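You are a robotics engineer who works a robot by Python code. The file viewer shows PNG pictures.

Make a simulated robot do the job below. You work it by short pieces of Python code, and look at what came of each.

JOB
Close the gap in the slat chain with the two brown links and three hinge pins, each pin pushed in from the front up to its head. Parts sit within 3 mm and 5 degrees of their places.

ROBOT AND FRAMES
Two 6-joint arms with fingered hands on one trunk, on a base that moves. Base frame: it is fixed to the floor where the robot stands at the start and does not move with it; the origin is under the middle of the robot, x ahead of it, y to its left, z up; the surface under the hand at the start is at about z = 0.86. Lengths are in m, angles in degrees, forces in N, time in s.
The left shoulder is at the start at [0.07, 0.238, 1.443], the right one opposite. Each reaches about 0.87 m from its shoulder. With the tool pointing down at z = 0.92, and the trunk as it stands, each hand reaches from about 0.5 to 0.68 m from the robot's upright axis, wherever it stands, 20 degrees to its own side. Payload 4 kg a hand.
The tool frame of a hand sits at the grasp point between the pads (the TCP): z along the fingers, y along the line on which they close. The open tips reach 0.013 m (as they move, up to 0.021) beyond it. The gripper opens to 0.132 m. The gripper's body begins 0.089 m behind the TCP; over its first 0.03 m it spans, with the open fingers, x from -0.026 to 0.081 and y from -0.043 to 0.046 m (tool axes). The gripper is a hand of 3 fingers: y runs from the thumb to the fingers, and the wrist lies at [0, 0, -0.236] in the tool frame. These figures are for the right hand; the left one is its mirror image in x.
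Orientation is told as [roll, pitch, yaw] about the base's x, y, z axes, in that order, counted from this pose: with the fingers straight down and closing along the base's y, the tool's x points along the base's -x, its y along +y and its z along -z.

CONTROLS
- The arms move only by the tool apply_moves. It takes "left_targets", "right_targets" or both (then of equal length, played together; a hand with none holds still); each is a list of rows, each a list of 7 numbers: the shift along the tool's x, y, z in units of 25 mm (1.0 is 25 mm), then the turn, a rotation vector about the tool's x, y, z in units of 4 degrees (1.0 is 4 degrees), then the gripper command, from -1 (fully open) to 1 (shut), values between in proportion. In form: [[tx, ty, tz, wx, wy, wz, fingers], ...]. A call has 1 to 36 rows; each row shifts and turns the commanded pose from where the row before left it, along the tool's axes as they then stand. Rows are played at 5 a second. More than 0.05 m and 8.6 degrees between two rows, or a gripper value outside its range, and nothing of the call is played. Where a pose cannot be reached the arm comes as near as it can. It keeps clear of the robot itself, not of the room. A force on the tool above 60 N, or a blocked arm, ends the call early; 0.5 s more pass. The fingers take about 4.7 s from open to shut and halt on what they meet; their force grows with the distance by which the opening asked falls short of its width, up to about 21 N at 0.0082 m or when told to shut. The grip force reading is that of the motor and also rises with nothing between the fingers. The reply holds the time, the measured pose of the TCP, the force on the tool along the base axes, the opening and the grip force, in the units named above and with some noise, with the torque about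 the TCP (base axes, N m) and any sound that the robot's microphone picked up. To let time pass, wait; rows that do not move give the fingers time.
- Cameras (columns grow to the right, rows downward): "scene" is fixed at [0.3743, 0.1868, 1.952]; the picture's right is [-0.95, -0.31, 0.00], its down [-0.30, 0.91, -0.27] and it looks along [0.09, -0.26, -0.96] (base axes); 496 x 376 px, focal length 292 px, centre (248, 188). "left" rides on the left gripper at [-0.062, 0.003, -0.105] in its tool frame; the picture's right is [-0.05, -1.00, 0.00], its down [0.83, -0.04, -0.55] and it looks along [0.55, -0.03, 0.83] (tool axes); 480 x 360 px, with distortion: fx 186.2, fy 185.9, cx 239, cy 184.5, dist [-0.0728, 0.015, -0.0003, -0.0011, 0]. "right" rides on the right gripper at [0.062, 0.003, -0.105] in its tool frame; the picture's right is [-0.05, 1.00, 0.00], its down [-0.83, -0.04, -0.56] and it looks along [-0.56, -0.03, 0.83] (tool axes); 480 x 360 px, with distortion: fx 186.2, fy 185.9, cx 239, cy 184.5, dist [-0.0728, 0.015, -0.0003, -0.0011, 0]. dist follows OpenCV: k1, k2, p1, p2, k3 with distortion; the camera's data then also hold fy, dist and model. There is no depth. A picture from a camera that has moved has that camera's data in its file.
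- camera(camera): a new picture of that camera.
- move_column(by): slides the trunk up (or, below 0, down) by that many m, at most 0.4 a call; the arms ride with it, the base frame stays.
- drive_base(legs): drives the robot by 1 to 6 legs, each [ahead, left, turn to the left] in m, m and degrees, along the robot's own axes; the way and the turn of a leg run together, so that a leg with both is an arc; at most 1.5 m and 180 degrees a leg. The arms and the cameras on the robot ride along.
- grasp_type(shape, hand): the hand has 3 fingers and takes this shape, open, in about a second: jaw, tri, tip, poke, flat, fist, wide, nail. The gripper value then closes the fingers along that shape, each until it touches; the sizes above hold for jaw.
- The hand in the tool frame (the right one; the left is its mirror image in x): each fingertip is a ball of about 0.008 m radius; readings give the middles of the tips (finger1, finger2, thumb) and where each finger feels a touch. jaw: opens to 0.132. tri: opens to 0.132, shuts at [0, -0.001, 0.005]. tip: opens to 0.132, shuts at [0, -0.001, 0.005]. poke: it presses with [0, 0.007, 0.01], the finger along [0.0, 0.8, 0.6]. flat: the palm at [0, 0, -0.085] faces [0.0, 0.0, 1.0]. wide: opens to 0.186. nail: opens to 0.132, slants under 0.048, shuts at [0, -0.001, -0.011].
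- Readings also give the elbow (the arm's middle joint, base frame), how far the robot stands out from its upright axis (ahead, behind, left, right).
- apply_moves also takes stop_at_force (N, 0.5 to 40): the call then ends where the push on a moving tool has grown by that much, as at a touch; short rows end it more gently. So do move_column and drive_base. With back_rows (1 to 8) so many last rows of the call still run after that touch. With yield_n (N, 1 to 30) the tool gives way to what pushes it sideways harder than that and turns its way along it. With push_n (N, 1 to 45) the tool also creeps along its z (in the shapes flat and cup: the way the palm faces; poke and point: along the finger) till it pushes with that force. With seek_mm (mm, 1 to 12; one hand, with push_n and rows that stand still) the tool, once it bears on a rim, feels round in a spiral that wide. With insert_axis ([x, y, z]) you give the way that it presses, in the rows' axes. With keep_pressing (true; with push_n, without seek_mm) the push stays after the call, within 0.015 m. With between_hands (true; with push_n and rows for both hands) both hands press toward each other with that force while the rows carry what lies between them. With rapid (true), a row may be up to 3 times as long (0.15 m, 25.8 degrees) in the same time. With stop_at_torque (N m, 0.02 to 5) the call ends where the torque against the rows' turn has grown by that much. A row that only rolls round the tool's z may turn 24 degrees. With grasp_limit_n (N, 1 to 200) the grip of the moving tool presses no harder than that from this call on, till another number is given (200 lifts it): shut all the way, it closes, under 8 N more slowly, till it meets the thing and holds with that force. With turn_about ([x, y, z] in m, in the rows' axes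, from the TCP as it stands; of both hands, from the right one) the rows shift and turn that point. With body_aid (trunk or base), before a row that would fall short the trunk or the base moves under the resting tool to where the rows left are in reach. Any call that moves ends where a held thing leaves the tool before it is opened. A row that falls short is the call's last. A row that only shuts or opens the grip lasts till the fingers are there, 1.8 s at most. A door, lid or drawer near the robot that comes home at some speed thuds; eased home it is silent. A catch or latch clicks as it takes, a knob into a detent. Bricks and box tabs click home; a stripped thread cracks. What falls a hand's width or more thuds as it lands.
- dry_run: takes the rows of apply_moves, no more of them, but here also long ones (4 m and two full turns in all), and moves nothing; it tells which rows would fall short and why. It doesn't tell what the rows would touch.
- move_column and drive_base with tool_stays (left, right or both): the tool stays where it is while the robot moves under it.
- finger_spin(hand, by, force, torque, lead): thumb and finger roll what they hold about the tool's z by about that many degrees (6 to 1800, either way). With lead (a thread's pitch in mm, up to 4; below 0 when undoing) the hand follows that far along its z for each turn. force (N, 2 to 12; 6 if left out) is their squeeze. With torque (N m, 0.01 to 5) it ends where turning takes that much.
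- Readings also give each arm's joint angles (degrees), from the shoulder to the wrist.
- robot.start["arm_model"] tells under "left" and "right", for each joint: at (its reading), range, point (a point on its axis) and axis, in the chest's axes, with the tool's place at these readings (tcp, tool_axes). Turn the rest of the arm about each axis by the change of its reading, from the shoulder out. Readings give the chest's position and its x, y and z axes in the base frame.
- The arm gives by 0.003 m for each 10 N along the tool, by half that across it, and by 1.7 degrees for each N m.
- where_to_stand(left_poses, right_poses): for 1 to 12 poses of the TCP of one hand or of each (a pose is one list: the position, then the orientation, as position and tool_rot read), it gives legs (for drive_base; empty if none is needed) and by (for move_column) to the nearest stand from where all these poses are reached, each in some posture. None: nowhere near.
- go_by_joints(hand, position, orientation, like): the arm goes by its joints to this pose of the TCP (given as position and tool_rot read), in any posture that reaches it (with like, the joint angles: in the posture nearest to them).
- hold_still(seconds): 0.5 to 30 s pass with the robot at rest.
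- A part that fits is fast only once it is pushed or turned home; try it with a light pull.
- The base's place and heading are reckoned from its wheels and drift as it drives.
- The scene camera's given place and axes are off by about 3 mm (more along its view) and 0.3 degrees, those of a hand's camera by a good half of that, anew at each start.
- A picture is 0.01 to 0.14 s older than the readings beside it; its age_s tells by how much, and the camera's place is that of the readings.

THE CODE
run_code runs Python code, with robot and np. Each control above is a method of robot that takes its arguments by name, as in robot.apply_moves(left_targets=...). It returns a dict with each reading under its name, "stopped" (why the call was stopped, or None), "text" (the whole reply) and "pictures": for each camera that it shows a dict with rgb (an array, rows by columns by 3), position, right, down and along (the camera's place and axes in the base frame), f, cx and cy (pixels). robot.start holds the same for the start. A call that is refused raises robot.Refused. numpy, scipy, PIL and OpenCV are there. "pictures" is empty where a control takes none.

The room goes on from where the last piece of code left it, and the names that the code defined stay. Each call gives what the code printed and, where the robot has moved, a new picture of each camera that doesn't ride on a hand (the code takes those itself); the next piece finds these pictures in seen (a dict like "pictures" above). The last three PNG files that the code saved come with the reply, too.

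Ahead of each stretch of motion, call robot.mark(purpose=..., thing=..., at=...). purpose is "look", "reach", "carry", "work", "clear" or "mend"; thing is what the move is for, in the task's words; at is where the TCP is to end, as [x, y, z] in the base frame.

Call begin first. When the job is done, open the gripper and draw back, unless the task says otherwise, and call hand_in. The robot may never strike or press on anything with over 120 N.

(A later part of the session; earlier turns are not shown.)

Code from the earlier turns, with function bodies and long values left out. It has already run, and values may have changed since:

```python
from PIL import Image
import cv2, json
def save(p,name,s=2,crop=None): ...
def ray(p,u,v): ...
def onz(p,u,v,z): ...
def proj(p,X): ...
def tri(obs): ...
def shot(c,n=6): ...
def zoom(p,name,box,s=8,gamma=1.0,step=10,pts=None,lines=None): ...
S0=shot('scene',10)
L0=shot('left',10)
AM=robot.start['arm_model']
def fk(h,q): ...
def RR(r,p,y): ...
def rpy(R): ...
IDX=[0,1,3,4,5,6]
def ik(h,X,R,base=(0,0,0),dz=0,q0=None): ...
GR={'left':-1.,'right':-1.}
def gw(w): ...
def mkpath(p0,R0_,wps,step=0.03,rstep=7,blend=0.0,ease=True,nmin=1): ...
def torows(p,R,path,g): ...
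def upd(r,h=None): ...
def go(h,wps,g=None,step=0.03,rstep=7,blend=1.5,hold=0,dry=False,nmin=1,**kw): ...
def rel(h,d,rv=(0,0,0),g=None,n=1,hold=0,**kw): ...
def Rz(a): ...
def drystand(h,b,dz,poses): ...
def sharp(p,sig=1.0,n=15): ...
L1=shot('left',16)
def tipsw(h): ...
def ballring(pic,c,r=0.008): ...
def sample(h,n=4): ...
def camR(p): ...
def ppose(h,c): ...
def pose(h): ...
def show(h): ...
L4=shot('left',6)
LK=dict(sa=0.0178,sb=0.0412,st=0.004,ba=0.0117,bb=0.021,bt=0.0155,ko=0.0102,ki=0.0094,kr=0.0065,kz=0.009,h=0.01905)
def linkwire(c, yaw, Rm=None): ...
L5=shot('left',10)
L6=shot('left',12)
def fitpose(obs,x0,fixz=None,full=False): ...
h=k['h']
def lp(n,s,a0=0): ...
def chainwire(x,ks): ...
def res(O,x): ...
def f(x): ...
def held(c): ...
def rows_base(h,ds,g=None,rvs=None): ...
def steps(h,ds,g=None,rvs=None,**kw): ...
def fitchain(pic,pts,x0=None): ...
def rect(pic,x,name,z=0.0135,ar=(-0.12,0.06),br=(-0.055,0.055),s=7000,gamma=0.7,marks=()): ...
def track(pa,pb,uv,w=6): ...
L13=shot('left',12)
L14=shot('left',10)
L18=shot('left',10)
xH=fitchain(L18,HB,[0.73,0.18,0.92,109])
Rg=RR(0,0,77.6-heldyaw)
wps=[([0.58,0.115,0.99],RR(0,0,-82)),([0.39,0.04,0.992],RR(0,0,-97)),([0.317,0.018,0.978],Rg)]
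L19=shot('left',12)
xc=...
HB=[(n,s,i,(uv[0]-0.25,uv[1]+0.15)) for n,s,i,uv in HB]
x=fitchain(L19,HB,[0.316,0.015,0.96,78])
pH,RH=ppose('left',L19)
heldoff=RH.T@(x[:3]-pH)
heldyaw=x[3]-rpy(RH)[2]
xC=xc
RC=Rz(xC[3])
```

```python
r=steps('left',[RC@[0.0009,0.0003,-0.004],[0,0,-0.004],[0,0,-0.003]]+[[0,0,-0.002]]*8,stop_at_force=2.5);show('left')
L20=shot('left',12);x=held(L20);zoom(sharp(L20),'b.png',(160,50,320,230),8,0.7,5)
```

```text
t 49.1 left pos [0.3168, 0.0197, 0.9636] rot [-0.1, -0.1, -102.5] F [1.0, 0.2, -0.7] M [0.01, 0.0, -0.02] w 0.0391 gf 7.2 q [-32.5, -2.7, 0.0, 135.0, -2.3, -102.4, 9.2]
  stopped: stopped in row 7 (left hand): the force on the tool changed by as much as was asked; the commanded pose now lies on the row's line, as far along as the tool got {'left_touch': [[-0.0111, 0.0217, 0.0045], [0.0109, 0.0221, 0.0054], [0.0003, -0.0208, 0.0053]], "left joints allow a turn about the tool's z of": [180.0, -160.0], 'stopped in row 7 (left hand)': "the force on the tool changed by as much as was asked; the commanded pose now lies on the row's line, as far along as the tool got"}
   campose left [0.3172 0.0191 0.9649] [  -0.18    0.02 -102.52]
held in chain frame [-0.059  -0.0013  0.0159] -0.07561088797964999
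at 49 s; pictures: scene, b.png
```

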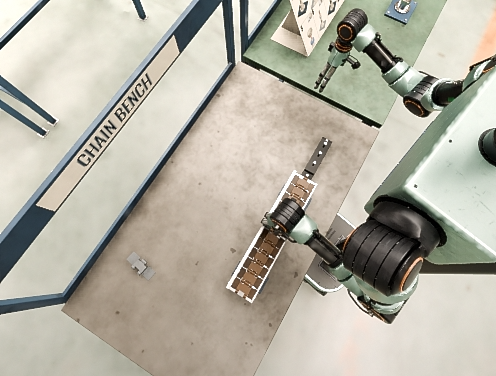

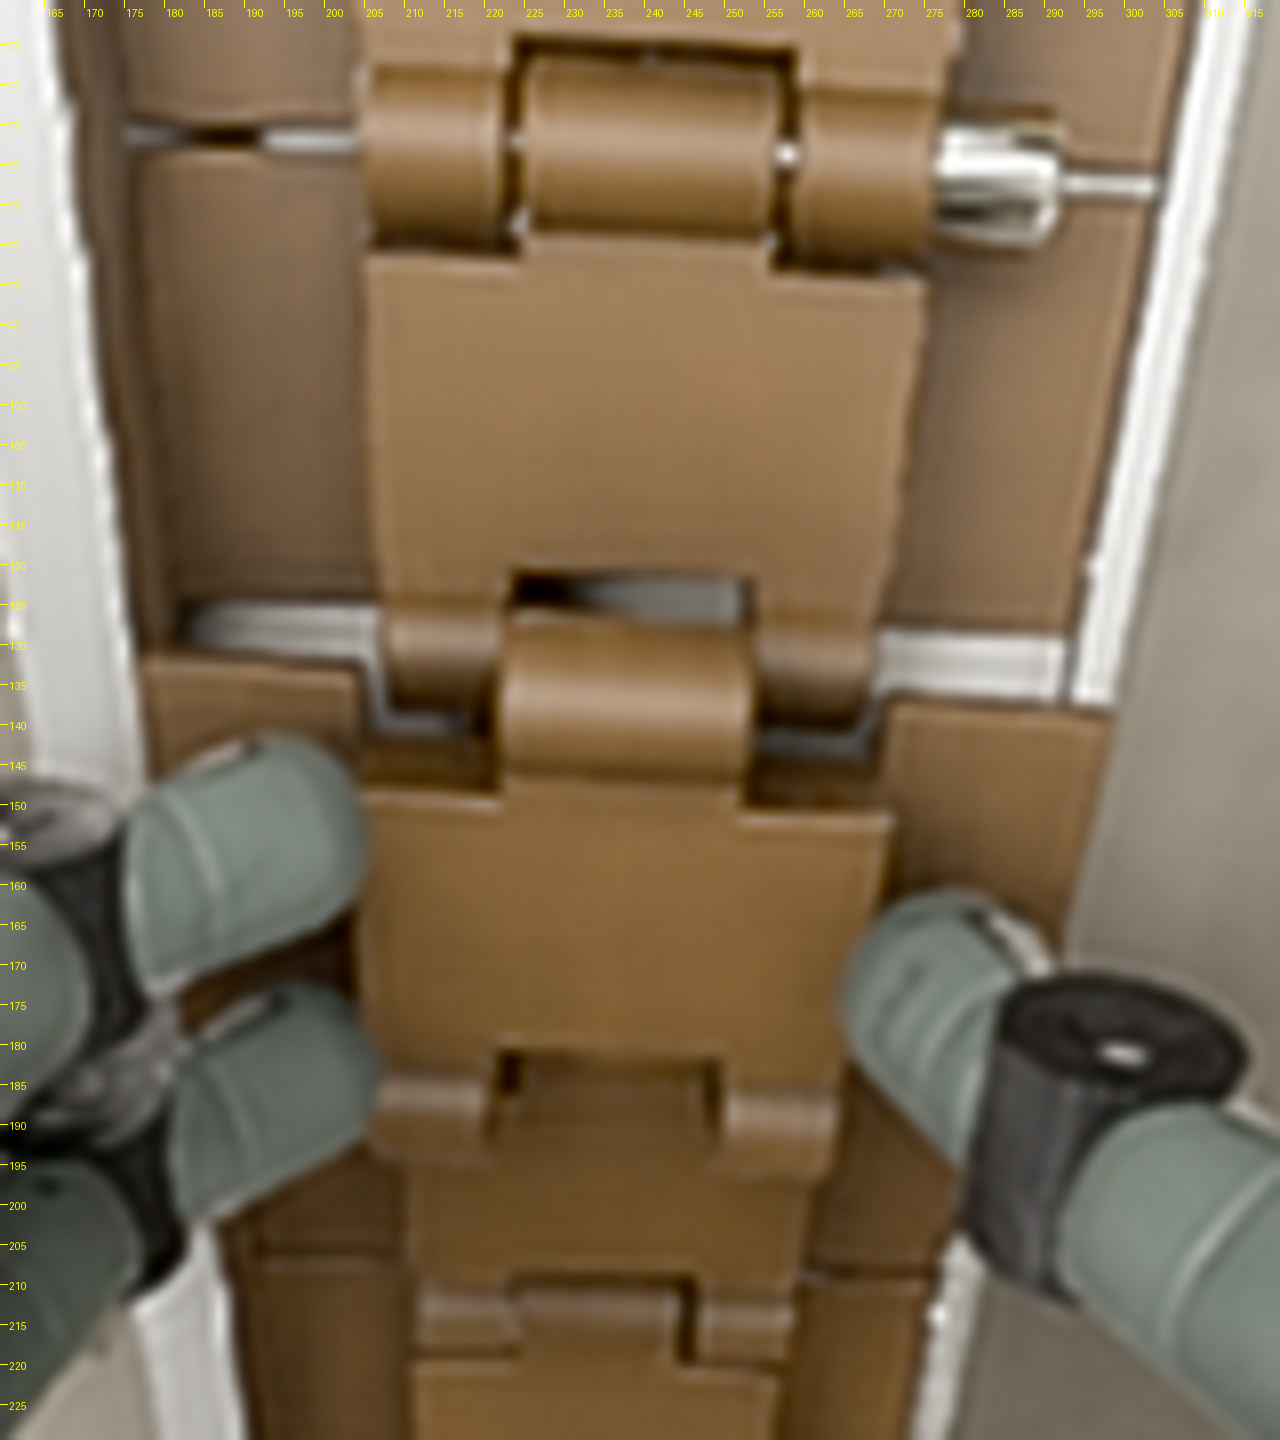

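```python
xc=fitchain(L20,[('neck',-1,-5,(224.8,81.7)),('neck',1,-5,(255.8,83.3)),('body-',-1,-5,(205,80.7)),('body-',1,-5,(275.4,84.2)),('notch',-1,-5,(222.8,120.4)),('notch',1,-5,(253.8,121.7)),('slat+',-1,-5,(181.3,124)),('slat+',1,-5,(293,129)),('gap',-1,-6,(174.6,66.2)),('gap',1,-6,(304.5,72.7)),('body-',-1,1,(210.8,219)),('body-',1,1,(257,221))])
HB2=[(n,s,i,(uv[0]-0.35,uv[1])) for n,s,i,uv in HB]
x=fitchain(L20,HB2,[0.316,0.015,0.95,78]);e=(x[:3]-xc[:3])@Rz(xc[3]);print(e,x[3]-xc[3])
print('wall edge',[(onz(L20,*uv,xc[2]+0.015)-xc[:3])@Rz(xc[3]) for uv in [(168.3,60),(175.5,125),(177.5,145)]])
print('lip',[(onz(L20,*uv,xc[2]+0.004)-xc[:3])@Rz(xc[3]) for uv in [(305.5,72.7),(294,129)]])
```

```text
fit [ 0.3302  0.0721  0.9307 77.7897] 0.32
fit [ 0.3182  0.0157  0.9457 77.6967] 0.2
[-0.0577 -0.0002  0.015 ] -0.09300047908786269
wall edge [array([-0.1172, -0.0414,  0.015 ]), array([-0.0797, -0.0419,  0.015 ]), array([-0.0655, -0.0423,  0.015 ])]
lip [array([-0.1143,  0.0416,  0.004 ]), array([-0.0774,  0.0413,  0.004 ])]
at 49 s; pictures: none, as the robot has not moved
```

```python
r=steps('left',[RC@[0.0006,0.0007,0.0002],[0,0,-0.001],[0,0,-0.002],[0,0,-0.002],RC@[0,-0.0003,-0.002],[0,0,-0.002],[0,0,-0.002]]+[[0,0,-0.001]]*6,stop_at_force=2.5);show('left')
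L21=shot('left',12);x=held(L21);zoom(sharp(L21),'b.png',(160,50,320,235),8,0.7,5)
```

```text
t 52.5 left pos [0.3143, 0.0197, 0.9488] rot [0.0, -0.1, -102.5] F [1.3, 1.4, -0.4] M [0.07, -0.01, 0.0] w 0.0389 gf 7.7 q [-33.1, -2.7, 0.0, 132.5, -2.2, -99.3, 9.4]
  stopped: stopped in row 13 (left hand): the force on the tool changed by as much as was asked; the commanded pose now lies on the row's line, as far along as the tool got {'left_touch': [[-0.0127, 0.0238, 0.0054], [0.0111, 0.0234, 0.0075], [0.0001, -0.0212, 0.0046]], "left joints allow a turn about the tool's z of": [180.0, -160.0], 'stopped in row 13 (left hand)': "the force on the tool changed by as much as was asked; the commanded pose now lies on the row's line, as far along as the tool got"}
   campose left [0.3149 0.0198 0.9496] [  -0.07   -0.07 -102.36]
held in chain frame [-0.0588  0.001   0.0006] 0.08480112501268877
at 52 s; pictures: scene, b.png
```

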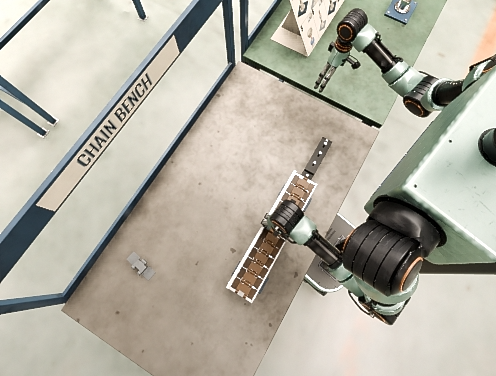

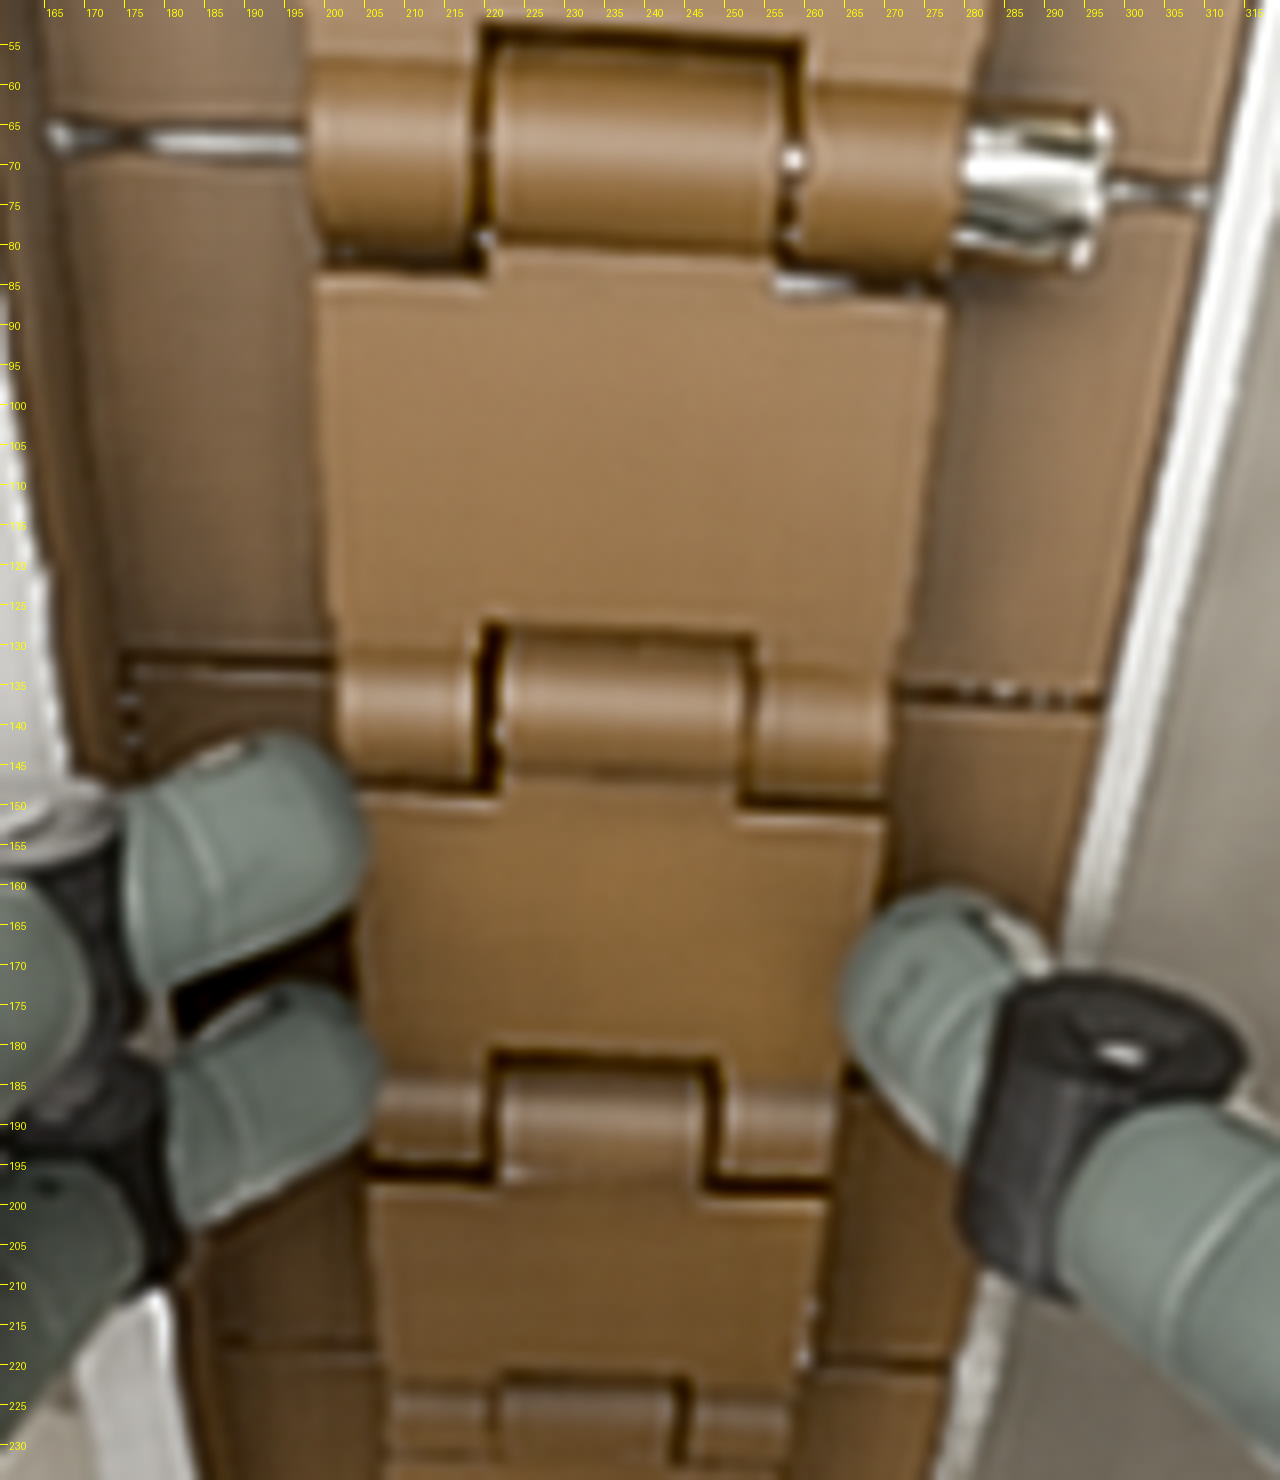

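```python
xc=fitchain(L21,[('neck',-1,-5,(220.8,84.2)),('neck',1,-5,(256,86)),('body-',-1,-5,(198.7,83.1)),('body-',1,-5,(277.8,87.1)),('notch',-1,-5,(219.7,127)),('notch',1,-5,(253.9,128.6)),('slat+',-1,-5,(174.5,130.6)),('slat+',1,-5,(297,136.3)),('gap',-1,-6,(165.3,66.2)),('gap',1,-6,(310.5,73.8)),('body-',-1,1,(207.5,231.8))])
HB2=[(n,s,i,(uv[0]-0.7,uv[1])) for n,s,i,uv in HB]
x=fitchain(L21,HB2,[0.316,0.015,0.95,78]);e=(x[:3]-xc[:3])@Rz(xc[3]);print(e,x[3]-xc[3])
for n,uv_ in [('Bneck',(214,148.5)),('Bnotch',(235,180.9)),('Aneck',(213,197.3)),('Aneck',(255,199)),('Anotch',(234,221.2))]: print(n,((onz(L21,*uv_,xc[2]+LK['bt'])-xc[:3])@Rz(xc[3]))*1000)
print(np.array([-4*h+h-LK['ba'],-3*h+LK['ba'],-h-LK['ba'],-h+LK['ba']])*1000)
_=rect(sharp(L21),xc,'a.png',ar=(-0.135,0.045),marks=[(i*2*h,0.045,0.055) for i in (1,0,-1,-2,-3)])
```

```text
fit [ 0.3289  0.0727  0.9303 77.8714] 0.29
fit [ 0.3161  0.0164  0.9305 77.8876] 0.19
[-0.0578  0.0007  0.0001] 0.01618955813063394
Bneck [-69.6747 -13.7824  13.539 ]
Bnotch [-45.8694   0.4223  13.539 ]
Aneck [-30.4964 -15.5365  13.539 ]
Aneck [-30.3632  16.087   13.539 ]
Anotch [-6.3484  1.0162 13.539 ]
[-68.8052 -45.4948 -30.7052  -7.3948]
at 52 s; pictures: a.png
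```

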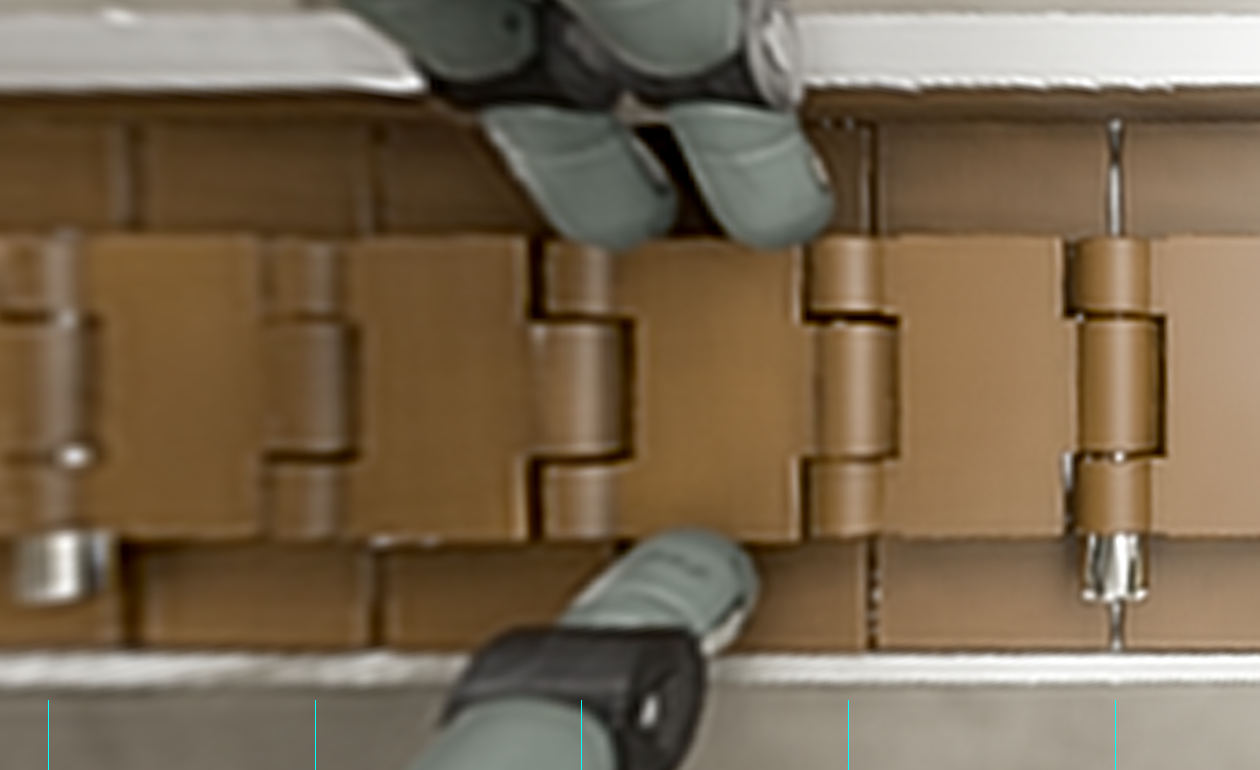

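```python
r=steps('left',[RC@[0.0011,-0.0003,0],[0,0,0]]);show('left')
L22=shot('left',12)
uv=np.array([(220.8,84.2),(220,53),(259,55),(199,83),(206,197),(261,199),(245,222),(270,166)])
print((track(L21,L22,uv)-uv).T)
zoom(sharp(L22),'b.png',(160,50,320,235),8,0.7,5)
```

```text
t 52.9 left pos [0.3146, 0.0199, 0.9491] rot [-0.1, -0.1, -102.5] F [0.9, -0.2, 0.7] M [0.0, -0.02, 0.02] w 0.0389 gf 6.6 q [-33.0, -2.5, 0.0, 132.5, -2.0, -99.5, 9.5]
  stopped: None {'left_touch': [[-0.0117, 0.0219, 0.005], [0.0111, 0.0217, 0.0066], [0.0, -0.0212, 0.0055]], "left joints allow a turn about the tool's z of": [180.0, -160.0]}
   campose left [0.3151 0.02   0.9499] [  -0.13   -0.09 -102.37]
[[ 1.0104  0.3167  0.5002  0.2476  0.1285  0.3477  0.282   0.0305]
 [-0.6278 -0.5726 -0.5392 -0.9211  0.0312 -0.1011 -0.4008  0.0385]]
at 53 s; pictures: scene, b.png
```

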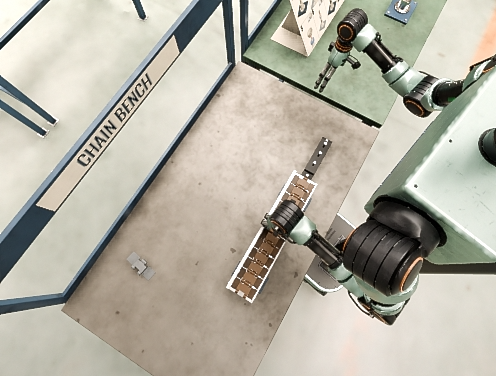

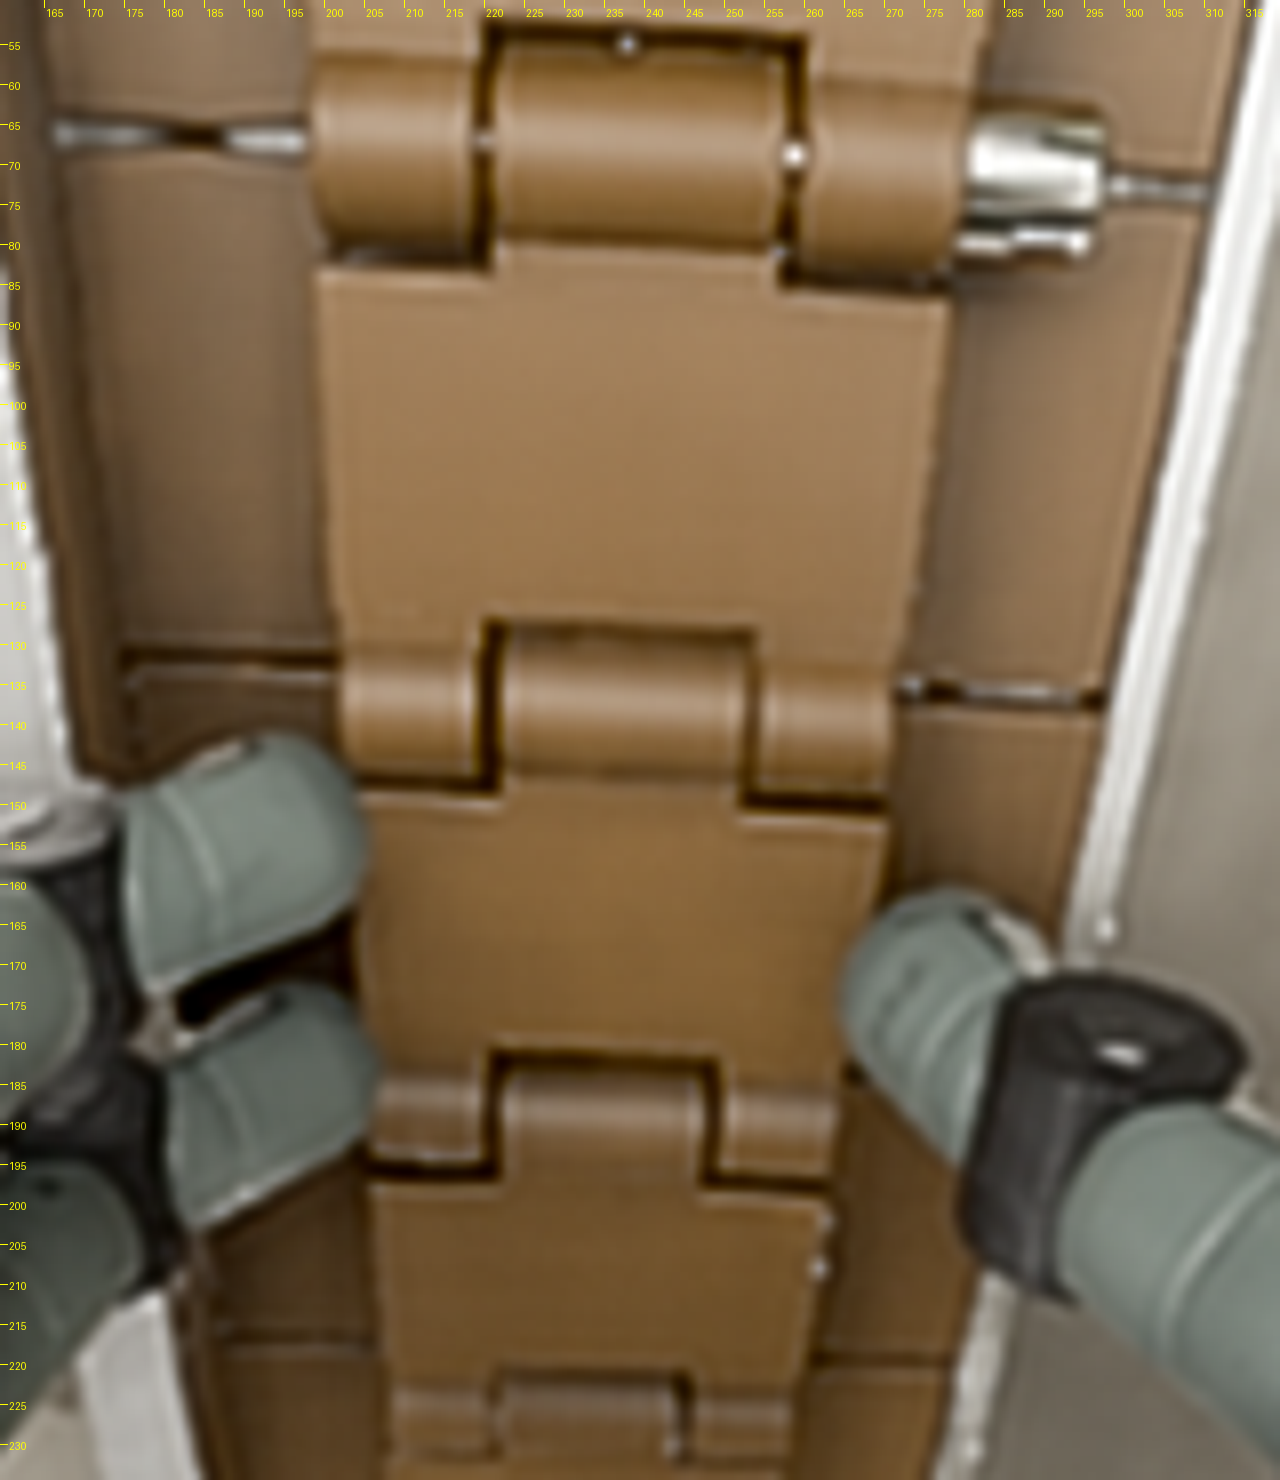

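```python
L23=shot('left',12)
print((track(L21,L23,uv)-uv).T);show('left')
def prof(pic,u0,u1,v0,v1):
    g=np.asarray(pic['rgb'],float).mean(2);return g[v0:v1,u0:u1].mean(1)
def peak(pic,u0,u1,v0,v1,sgn=1):
    y=sgn*np.asarray(pic['rgb'],float)[v0:v1,u0:u1,2].mean(1);i=int(np.argmax(y[1:-1]))+1
    return v0+i+0.5*(y[i-1]-y[i+1])/(y[i-1]-2*y[i]+y[i+1])
for pic in (L21,L23):
  for (v0,v1),cols in [((62,76),[(203,215),(230,248),(263,275)]),((132,144),[(206,216),(229,245),(257,267)]),((183,193),[(210,218),(228,242),(252,260)]),((222,230),[(211,219),(227,239),(248,256)])]:
    pk=[peak(pic,a,b,v0,v1) for a,b in cols];print(np.round(pk,2),round(pk[1]-(pk[0]+pk[2])/2,2))
```

```text
[[ 1.0375  0.3029  0.5215  0.2492  0.1442  0.3328  0.2922  0.0363]
 [-0.6031 -0.5954 -0.5656 -0.8985  0.0296 -0.1161 -0.3961  0.0708]]
   campose left [0.3151 0.02   0.9499] [  -0.13   -0.09 -102.37]
[65.87 67.4  69.3 ] -0.19
[136.98 137.13 139.31] -1.01
[186.85 189.25 189.02] 1.32
[225.54 225.59 226.7 ] -0.53
[65.32 66.91 68.7 ] -0.1
[136.25 137.06 138.79] -0.46
[186.69 188.79 188.98] 0.96
[225.08 225.19 226.22] -0.47
at 53 s; pictures: none, as the robot has not moved
```

```python
r=steps('left',[RC@[0.0005,0,0],[0,0,0]])
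pic=shot('left',10)
for (v0,v1),cols in [((62,76),[(203,215),(230,248),(263,275)]),((132,144),[(206,216),(229,245),(257,267)]),((183,193),[(210,218),(228,242),(252,260)]),((222,230),[(211,219),(227,239),(248,256)])]:
    pk=[peak(pic,a,b,v0,v1) for a,b in cols];print(np.round(pk,2),round(pk[1]-(pk[0]+pk[2])/2,2))
robot.mark(purpose='clear',thing='second brown link',at=[0.315,0.02,0.995])
r=steps('left',[[0,0,0],[0,0,0],[0,0,0.004],[0,0,0.012],[0,0,0.018],[0,0,0.012]],g=gw(0.050));show('left')
L24=shot('left',12);zoom(sharp(L24),'b.png',(170,50,310,230),8,0.7,5)
```

```text
t 53.6 left pos [0.3166, 0.021, 0.9497] rot [-0.1, 0.0, -102.5] F [-0.3, 1.0, -0.3] M [0.0, -0.02, -0.03] w 0.0389 gf 7.1 q [-33.0, -1.8, 0.0, 132.5, -1.4, -99.5, 9.9]
  stopped: None {'left_touch': [[-0.0121, 0.022, 0.005], [0.0106, 0.0228, 0.0071], [-0.0001, -0.0211, 0.0043]], "left joints allow a turn about the tool's z of": [180.0, -160.0]}
[61.52 63.14 65.34] -0.28
[133.76 137.02 136.34] 1.97
[186.64 187.01 189.01] -0.82
[223.88 224.09 225.14] -0.42
t 56.0 left pos [0.316, 0.0198, 0.9952] rot [0.0, -0.1, -102.5] F [-0.7, 0.7, 0.2] M [-0.01, -0.01, -0.01] w 0.0502 gf 0.0 q [-31.4, -2.7, 0.0, 140.1, -2.3, -108.6, 9.0]
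  stopped: None {"left joints allow a turn about the tool's z of": [180.0, -160.0]}
   campose left [0.3161 0.0214 0.9956] [  -0.03   -0.18 -102.45]
at 56 s; pictures: scene, b.png
```

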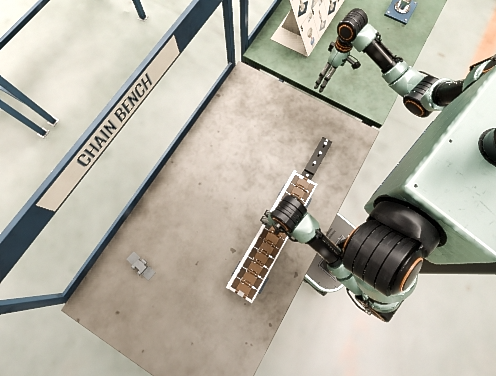

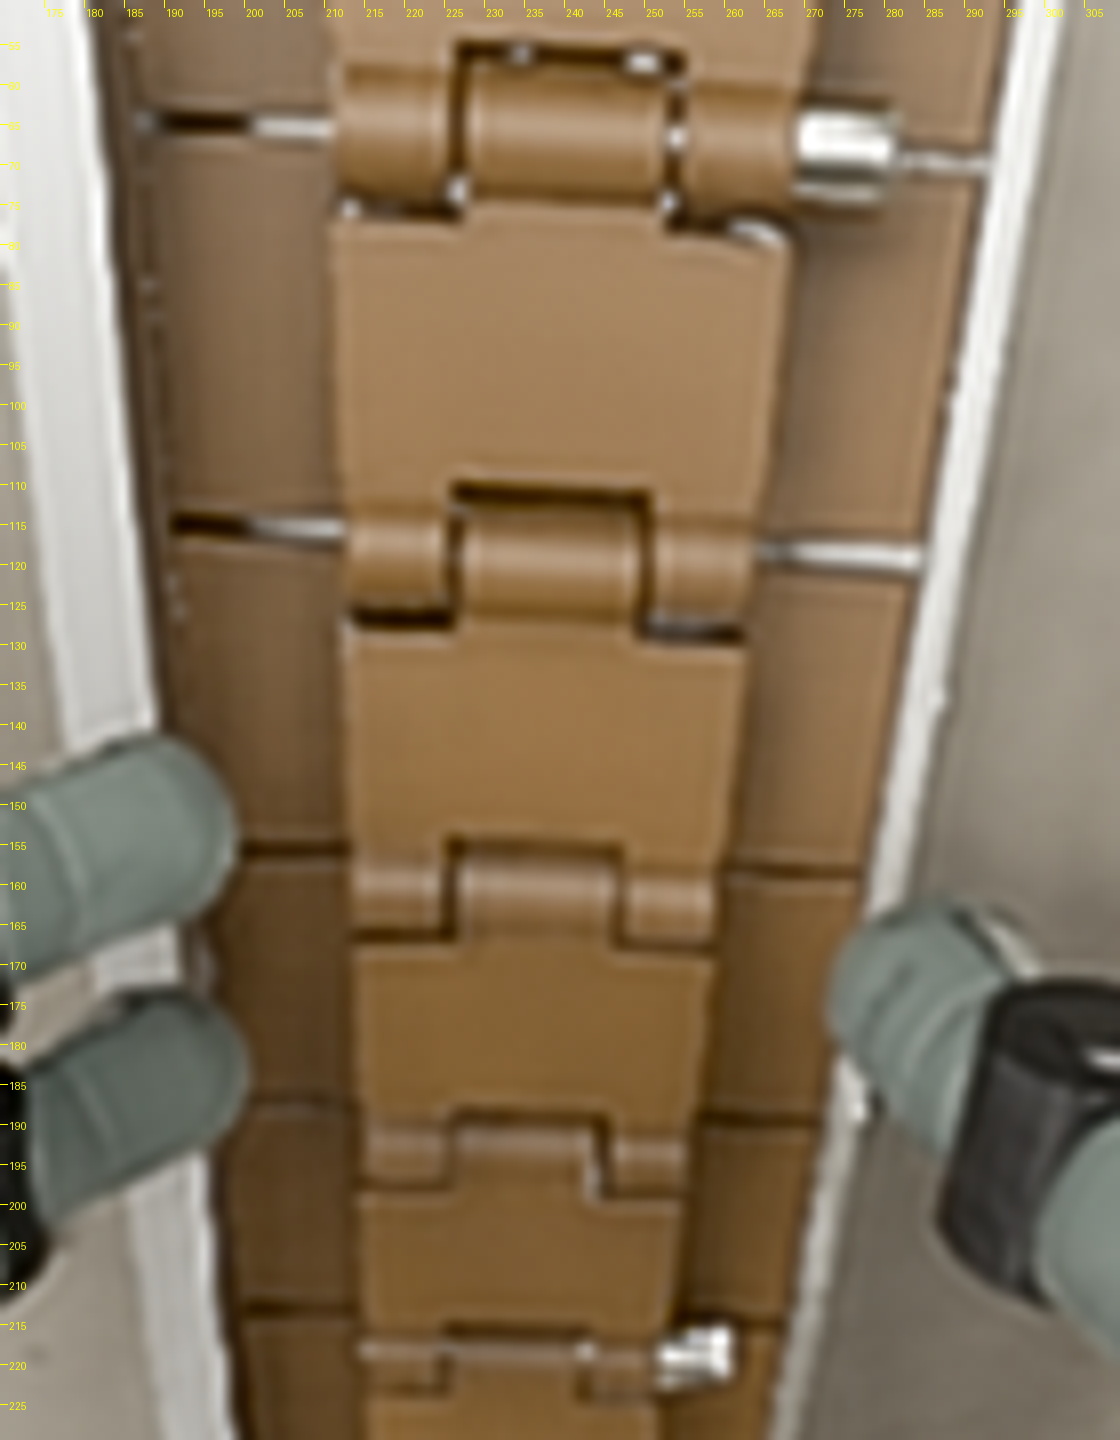

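```python
for (v0,v1),cols in [((60,72),[(214,223),(231,249),(257,266)]),((113,125),[(215,223),(229,246),(252,260)]),((157,165),[(215,222),(228,243),(249,256)]),((190,196),[(216,222),(228,240),(246,252)])]:
    pk=[peak(L24,a,b,v0,v1) for a,b in cols]
    A_=[((onz(L24,(a+b-1)/2,v,xc[2]+0.016)-xc[:3])@Rz(xc[3]))[0]*1000 for (a,b),v in zip(cols,pk)]
    print(np.round(A_,2),round(A_[1]-(A_[0]+A_[2])/2,2))
for n,pic,uvs in [('head',L22,[(280,62.5),(297.5,63),(279,81),(296,82)])]:
    print([((onz(pic,*q,xc[2]+0.0105)-xc[:3])@Rz(xc[3]))*1000 for q in uvs])
zoom(sharp(L14),'a.png',(225,260,290,320),16,0.7,5)
zoom(sharp(L13),'b.png',(205,275,255,325),16,0.7,5)
```

```text
[-114.32 -114.27 -114.23] 0.0
[-76.99 -75.92 -76.89] 1.02
[-38.84 -38.99 -38.35] -0.4
[-1.71 -2.3  -1.65] -0.62
[array([-118.4466,   21.2384,   10.5   ]), array([-118.8519,   30.5422,   10.5   ]), array([-109.6126,   22.0285,   10.5   ]), array([-109.7377,   31.5111,   10.5   ])]
at 56 s; pictures: a.png, b.png
```

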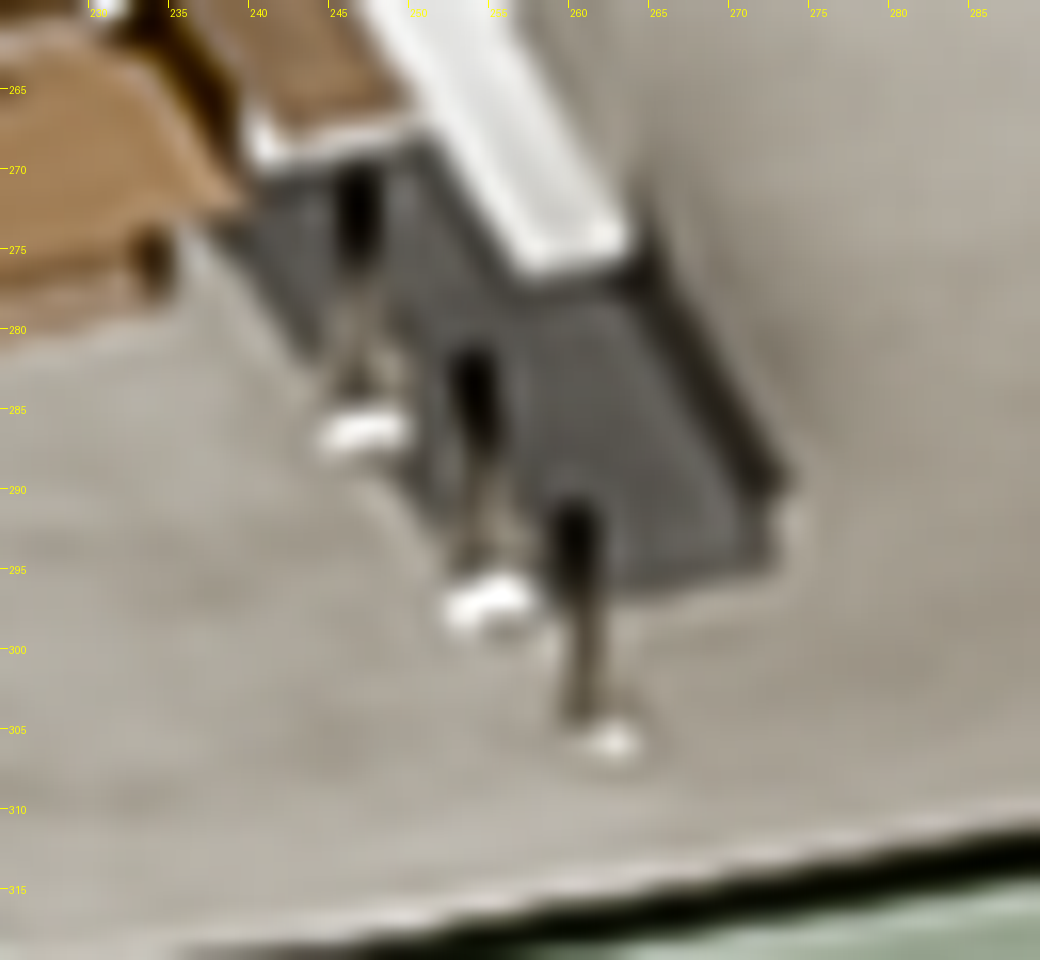

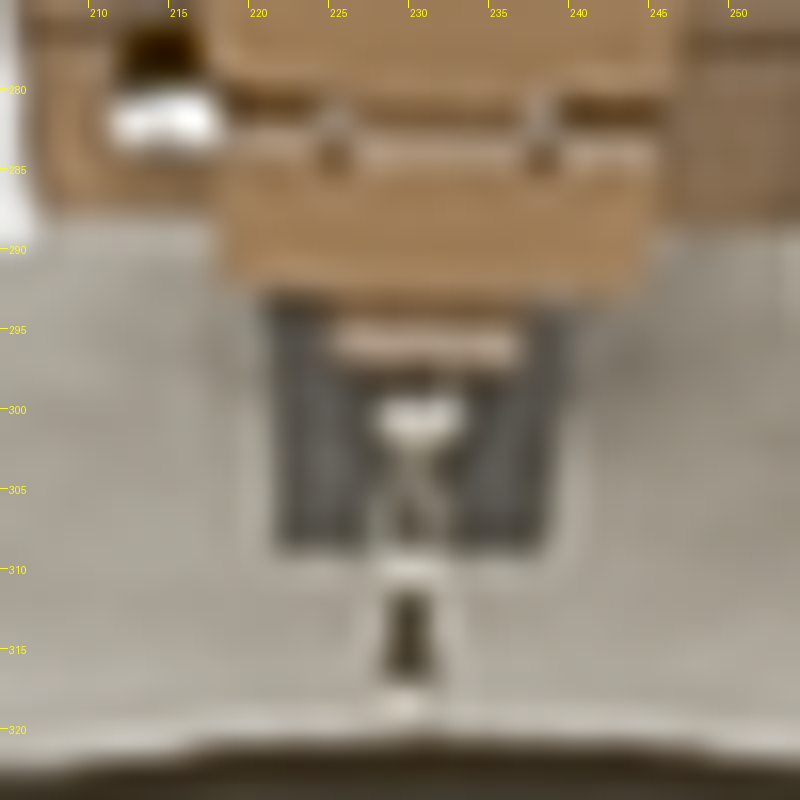

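```python
yawU=77.7-90;U=Rz(yawU)@[1,0,0];V=Rz(yawU)@[0,1,0];Z=np.array([0,0,1.])
def Rins(hh,tilt=0):
    z=U*np.cos(np.radians(tilt))-Z*np.sin(np.radians(tilt));up=np.cross(z,V)
    x=up if hh=='right' else -up
    return np.array([x,np.cross(z,x),z]).T
print(Rins('right'),Rins('left'))
H0=np.array([0.328,0.070,0.9405])
holes=[H0-V*0.0381*i-U*0.021 for i in range(3)]
pins=[np.array([0.24,-0.354,0.917])+V*0.042*i for i in range(3)]
def margin(hh,q):
    rg=np.array(AM[hh]['range'])[IDX].copy();rg[2,0]=14;x=q[IDX];return min((x-rg[:,0]).min(),(rg[:,1]-x).min())
import time
def ikb(hh,X,R,b,dz,seeds):
    best=None
    for s_ in seeds:
        q,e,el=ik(hh,X,R,b,dz,s_)
        if e<0.3 and (best is None or margin(hh,q)>margin(hh,best[0])): best=(q,el)
    return best
t=time.time()
for hh,cands in [('left',[(-0.3,-0.24,-40),(-0.25,-0.3,-35),(-0.25,-0.35,-25),(-0.2,-0.35,-30),(-0.2,-0.4,-20),(-0.15,-0.4,-25)]),('right',[(-0.33,-0.05,50),(-0.28,0.05,35),(-0.25,0.1,25),(-0.2,0.15,20),(-0.2,0.2,10),(-0.15,0.2,15)])]:
  for b in cands:
    for dz in [0,-0.08]:
        sd=[[10,10,0,70,a,c,d] for a,c,d in [(0,30,0),(60,50,0),(-60,50,0),(60,-50,0),(-60,-50,0)]]
        I1=ikb(hh,holes[0]-U*0.06,Rins(hh),b,dz,sd);I2=ikb(hh,holes[2]-U*0.01,Rins(hh),b,dz,[I1[0]] if I1 else sd)
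        PP=[ikb(hh,pp+[0,0,dzz],RR(0,0,168 if hh=='right' else -12),b,dz,[[10,10,0,70,0,-90,90]]) for pp,dzz in [(pins[0],0),(pins[2],0.06)]]
        print(hh,b,dz,*[None if a is None else a[0][IDX].astype(int) for a in [I1,I2]+PP])
print(time.time()-t)
```

```text
[[-0.    -0.213  0.977]
 [ 0.    -0.977 -0.213]
 [ 1.     0.     0.   ]] [[ 0.     0.213  0.977]
 [-0.     0.977 -0.213]
 [-1.     0.     0.   ]]
left (-0.3, -0.24, -40) 0 [-45  32  66  55  63  90] [-39  29  74  57  54  78] [ 13   3  85   3 -98 118] [   8   19  101   19 -108  122]
left (-0.3, -0.24, -40) -0.08 [-63  45  89  75  67  78] [-54  41  96  78  57  64] [  16    4   97    4 -112  118] None
left (-0.25, -0.3, -35) 0 [-46  33  61  48  67  98] [-43  30  73  50  57  86] [   3   -1   98   -1 -101  113] [  -1   18  111   19 -109  120]
left (-0.25, -0.3, -35) -0.08 [-66  46  85  68  69  85] [-59  43  94  71  60  72] None None
left (-0.25, -0.35, -25) 0 [-36  37  55  36  63 106] [-35  33  68  38  52  95] [   6   -6   94   -7 -100  102] [   4   10  107   11 -111  106]
left (-0.25, -0.35, -25) -0.08 [-57  51  80  61  62  92] [-51  46  90  63  51  80] [   8   -8  106   -9 -114  101] None
left (-0.2, -0.35, -30) 0 [-46  34  55  42  72 104] [-45  31  70  44  61  92] [  -6   -5  107   -5 -101  106] [  -9   17  119   18 -110  117]
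left (-0.2, -0.35, -30) -0.08 None [-62  44  92  65  62  79] None None
left (-0.2, -0.4, -20) 0 [-34  38  47  28  69 113] [-36  34  65  32  56 102] [  -3  -10  104  -10 -101   96] [  -3   10  115   11 -112  103]
left (-0.2, -0.4, -20) -0.08 [-57  52  74  53  66 100] [-53  48  87  56  55  87] [   0  -12  115  -14 -115   92] None
left (-0.15, -0.4, -25) 0 [-43  34  45  34  78 112] [-46  32  65  38  65  98] [ -15   -9  115   -9 -100   99] [ -17   18  127   18 -108  114]
left (-0.15, -0.4, -25) -0.08 [-66  46  73  55  75  99] [-64  45  88  59  66  86] [ -11  -12  127  -13 -115   95] None
right (-0.33, -0.05, 50) 0 [  3 -10  55  67  72  33] [-7 -2 67 74 67 32] None None
right (-0.33, -0.05, 50) -0.08 [ -5 -13  80  69  65  16] [-13  -2  90  81  63  15] None None
right (-0.28, 0.05, 35) 0 [-10 -17  66  50  62  38] [-15  -7  74  59  56  38] None None
right (-0.28, 0.05, 35) -0.08 [-18 -23  88  50  51  25] [-22  -9  96  66  48  22] None None
right (-0.25, 0.1, 25) 0 [-15 -20  69  37  55  44] [-18  -9  76  48  49  44] [-52  85  84  93 -38 118] None
right (-0.25, 0.1, 25) -0.08 None [-26 -13  97  54  39  29] None None
right (-0.2, 0.15, 20) 0 [-25 -21  75  28  52  51] [-26  -9  81  40  47  51] None None
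right (-0.2, 0.15, 20) -0.08 None [-34 -12 102  46  36  39] None None
right (-0.2, 0.2, 10) 0 [-24 -19  76  19  45  58] [-23  -7  80  31  40  58] [-11  59  72  64 -70  95] [-14  64  92  64 -77 113]
right (-0.2, 0.2, 10) -0.08 None [-31 -10 101  39  28  46] [-38  90  84  95 -52 104] None
right (-0.15, 0.2, 15) 0 [-33 -19  80  21  50  60] [-32  -7  85  34  46  59] None None
right (-0.15, 0.2, 15) -0.08 None [-41  -9 106  39  35  49] None None
3.9123520851135254
at 56 s; pictures: none, as the robot has not moved
```

```python
print(tri([(L0,192,277),(L4,278.5,281.5),(L5,264.5,286)]),onz(L0,192,277,0),onz(L0,291,290,0),onz(L0,391,334,0),onz(L1,412,330,0))
def floormap(pics,name):
    X,Y=np.meshgrid(np.arange(0.6,-1.8,-0.006),np.arange(1.2,-1.8,-0.006),indexing='ij');out=[]
    for pic in pics:
        Pw=np.stack([X.ravel(),Y.ravel(),0*X.ravel()],1);uv=proj(pic,Pw).astype(np.float32)
        d=Pw-pic['position'];uv[(d@pic['along'])/np.linalg.norm(d,axis=1)<0.45]=-10
        im=cv2.remap(np.asarray(pic['rgb'],np.float32),uv[:,0].reshape(X.shape),uv[:,1].reshape(X.shape),cv2.INTER_LINEAR).astype(np.uint8)
        cv2.circle(im,(int((1.2+0.33)/0.006),int((0.6+0.24)/0.006)),int(0.35/0.006),(255,0,0),1);out.append(im)
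    Image.fromarray(np.vstack([np.hstack(out[:2]),np.hstack(out[2:])])).save(name)
floormap([L0,L5,L6,S0],'a.png')
```

```text
(array([-1.4297,  0.5804,  0.0477]), [array([ 0., -0.]), array([0.3, 0.8]), array([-0.2, -0.8])]) [-1.5164  0.5986  0.    ] [-1.7837 -0.672   0.    ] [-3.6675 -3.1955  0.    ] [-3.3878 -2.4946  0.    ]
at 56 s; pictures: a.png
```

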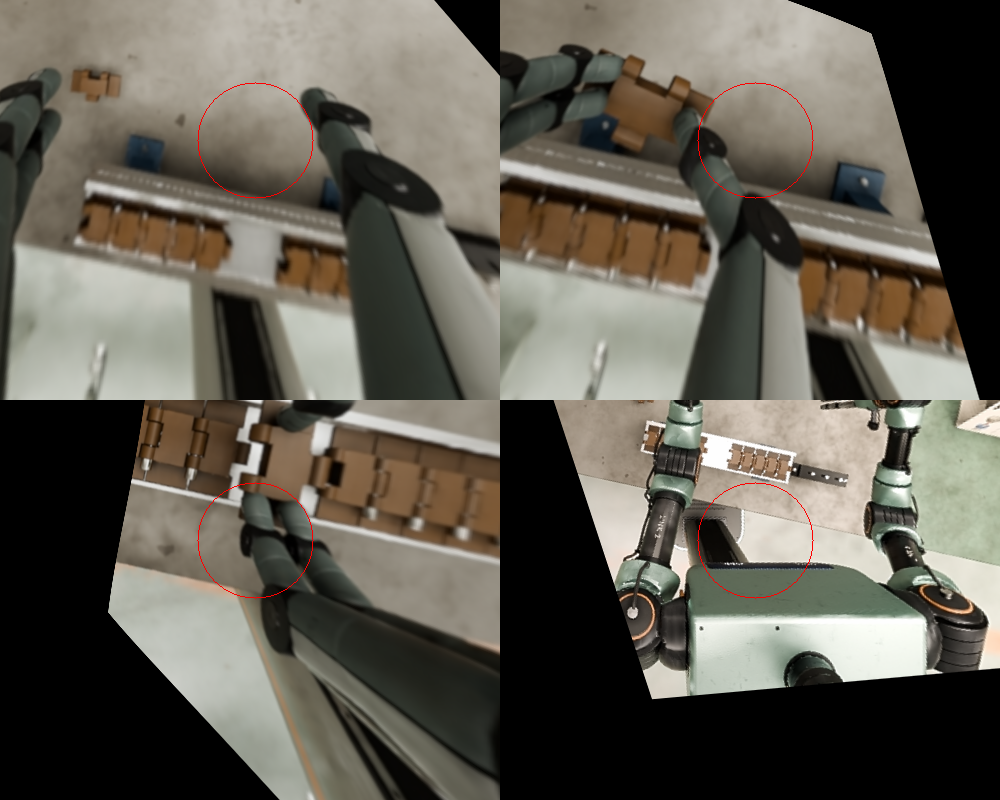

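```python
robot.mark(purpose='reach',thing='first hinge pin',at=[0.258,-0.272,0.92])
r=upd(robot.drive_base(legs=[[-0.131,-0.124,0],[0.01,-0.187,-4]]));print(r['robot x, y, heading'])
r=upd(robot.grasp_type(shape='tip',hand='left'),'left');print(r['left_fingertips']);GR['left']=-1
L25=shot('left',12);save(L25,'l.png',2.5)
```

```text
t 59.2 left pos [0.0784, -0.2353, 0.9949] rot [-0.1, 0.0, -107.1] F [0.6, 0.5, -0.1] M [-0.01, -0.02, 0.0] w 0.0501 gf 0.1 q [-31.3, -2.5, 0.0, 140.0, -2.1, -108.6, 9.1]
t 59.2 right pos [0.0087, -0.8577, 0.992] rot [0.1, 0.1, -28.2] F [-0.2, 0.3, 0.4] M [0.02, -0.02, -0.02] w 0.1317 gf 0.1 q [11.6, 20.5, 0.0, 96.3, 21.2, -107.5, -87.7]
[-0.2407, -0.3282, -27.9]
t 60.1 left pos [0.0784, -0.2349, 0.9957] rot [-0.1, -0.1, -107.1] F [-0.1, 0.2, -0.2] M [0.0, 0.03, -0.01] w 0.1247 gf 0.0 q [-31.3, -2.5, 0.0, 140.0, -2.1, -108.6, 9.2]
[[-0.0123, 0.0731, 0.0054], [0.0128, 0.0732, 0.0057], [0.0, -0.0744, 0.004]]
at 60 s; pictures: scene, l.png
```

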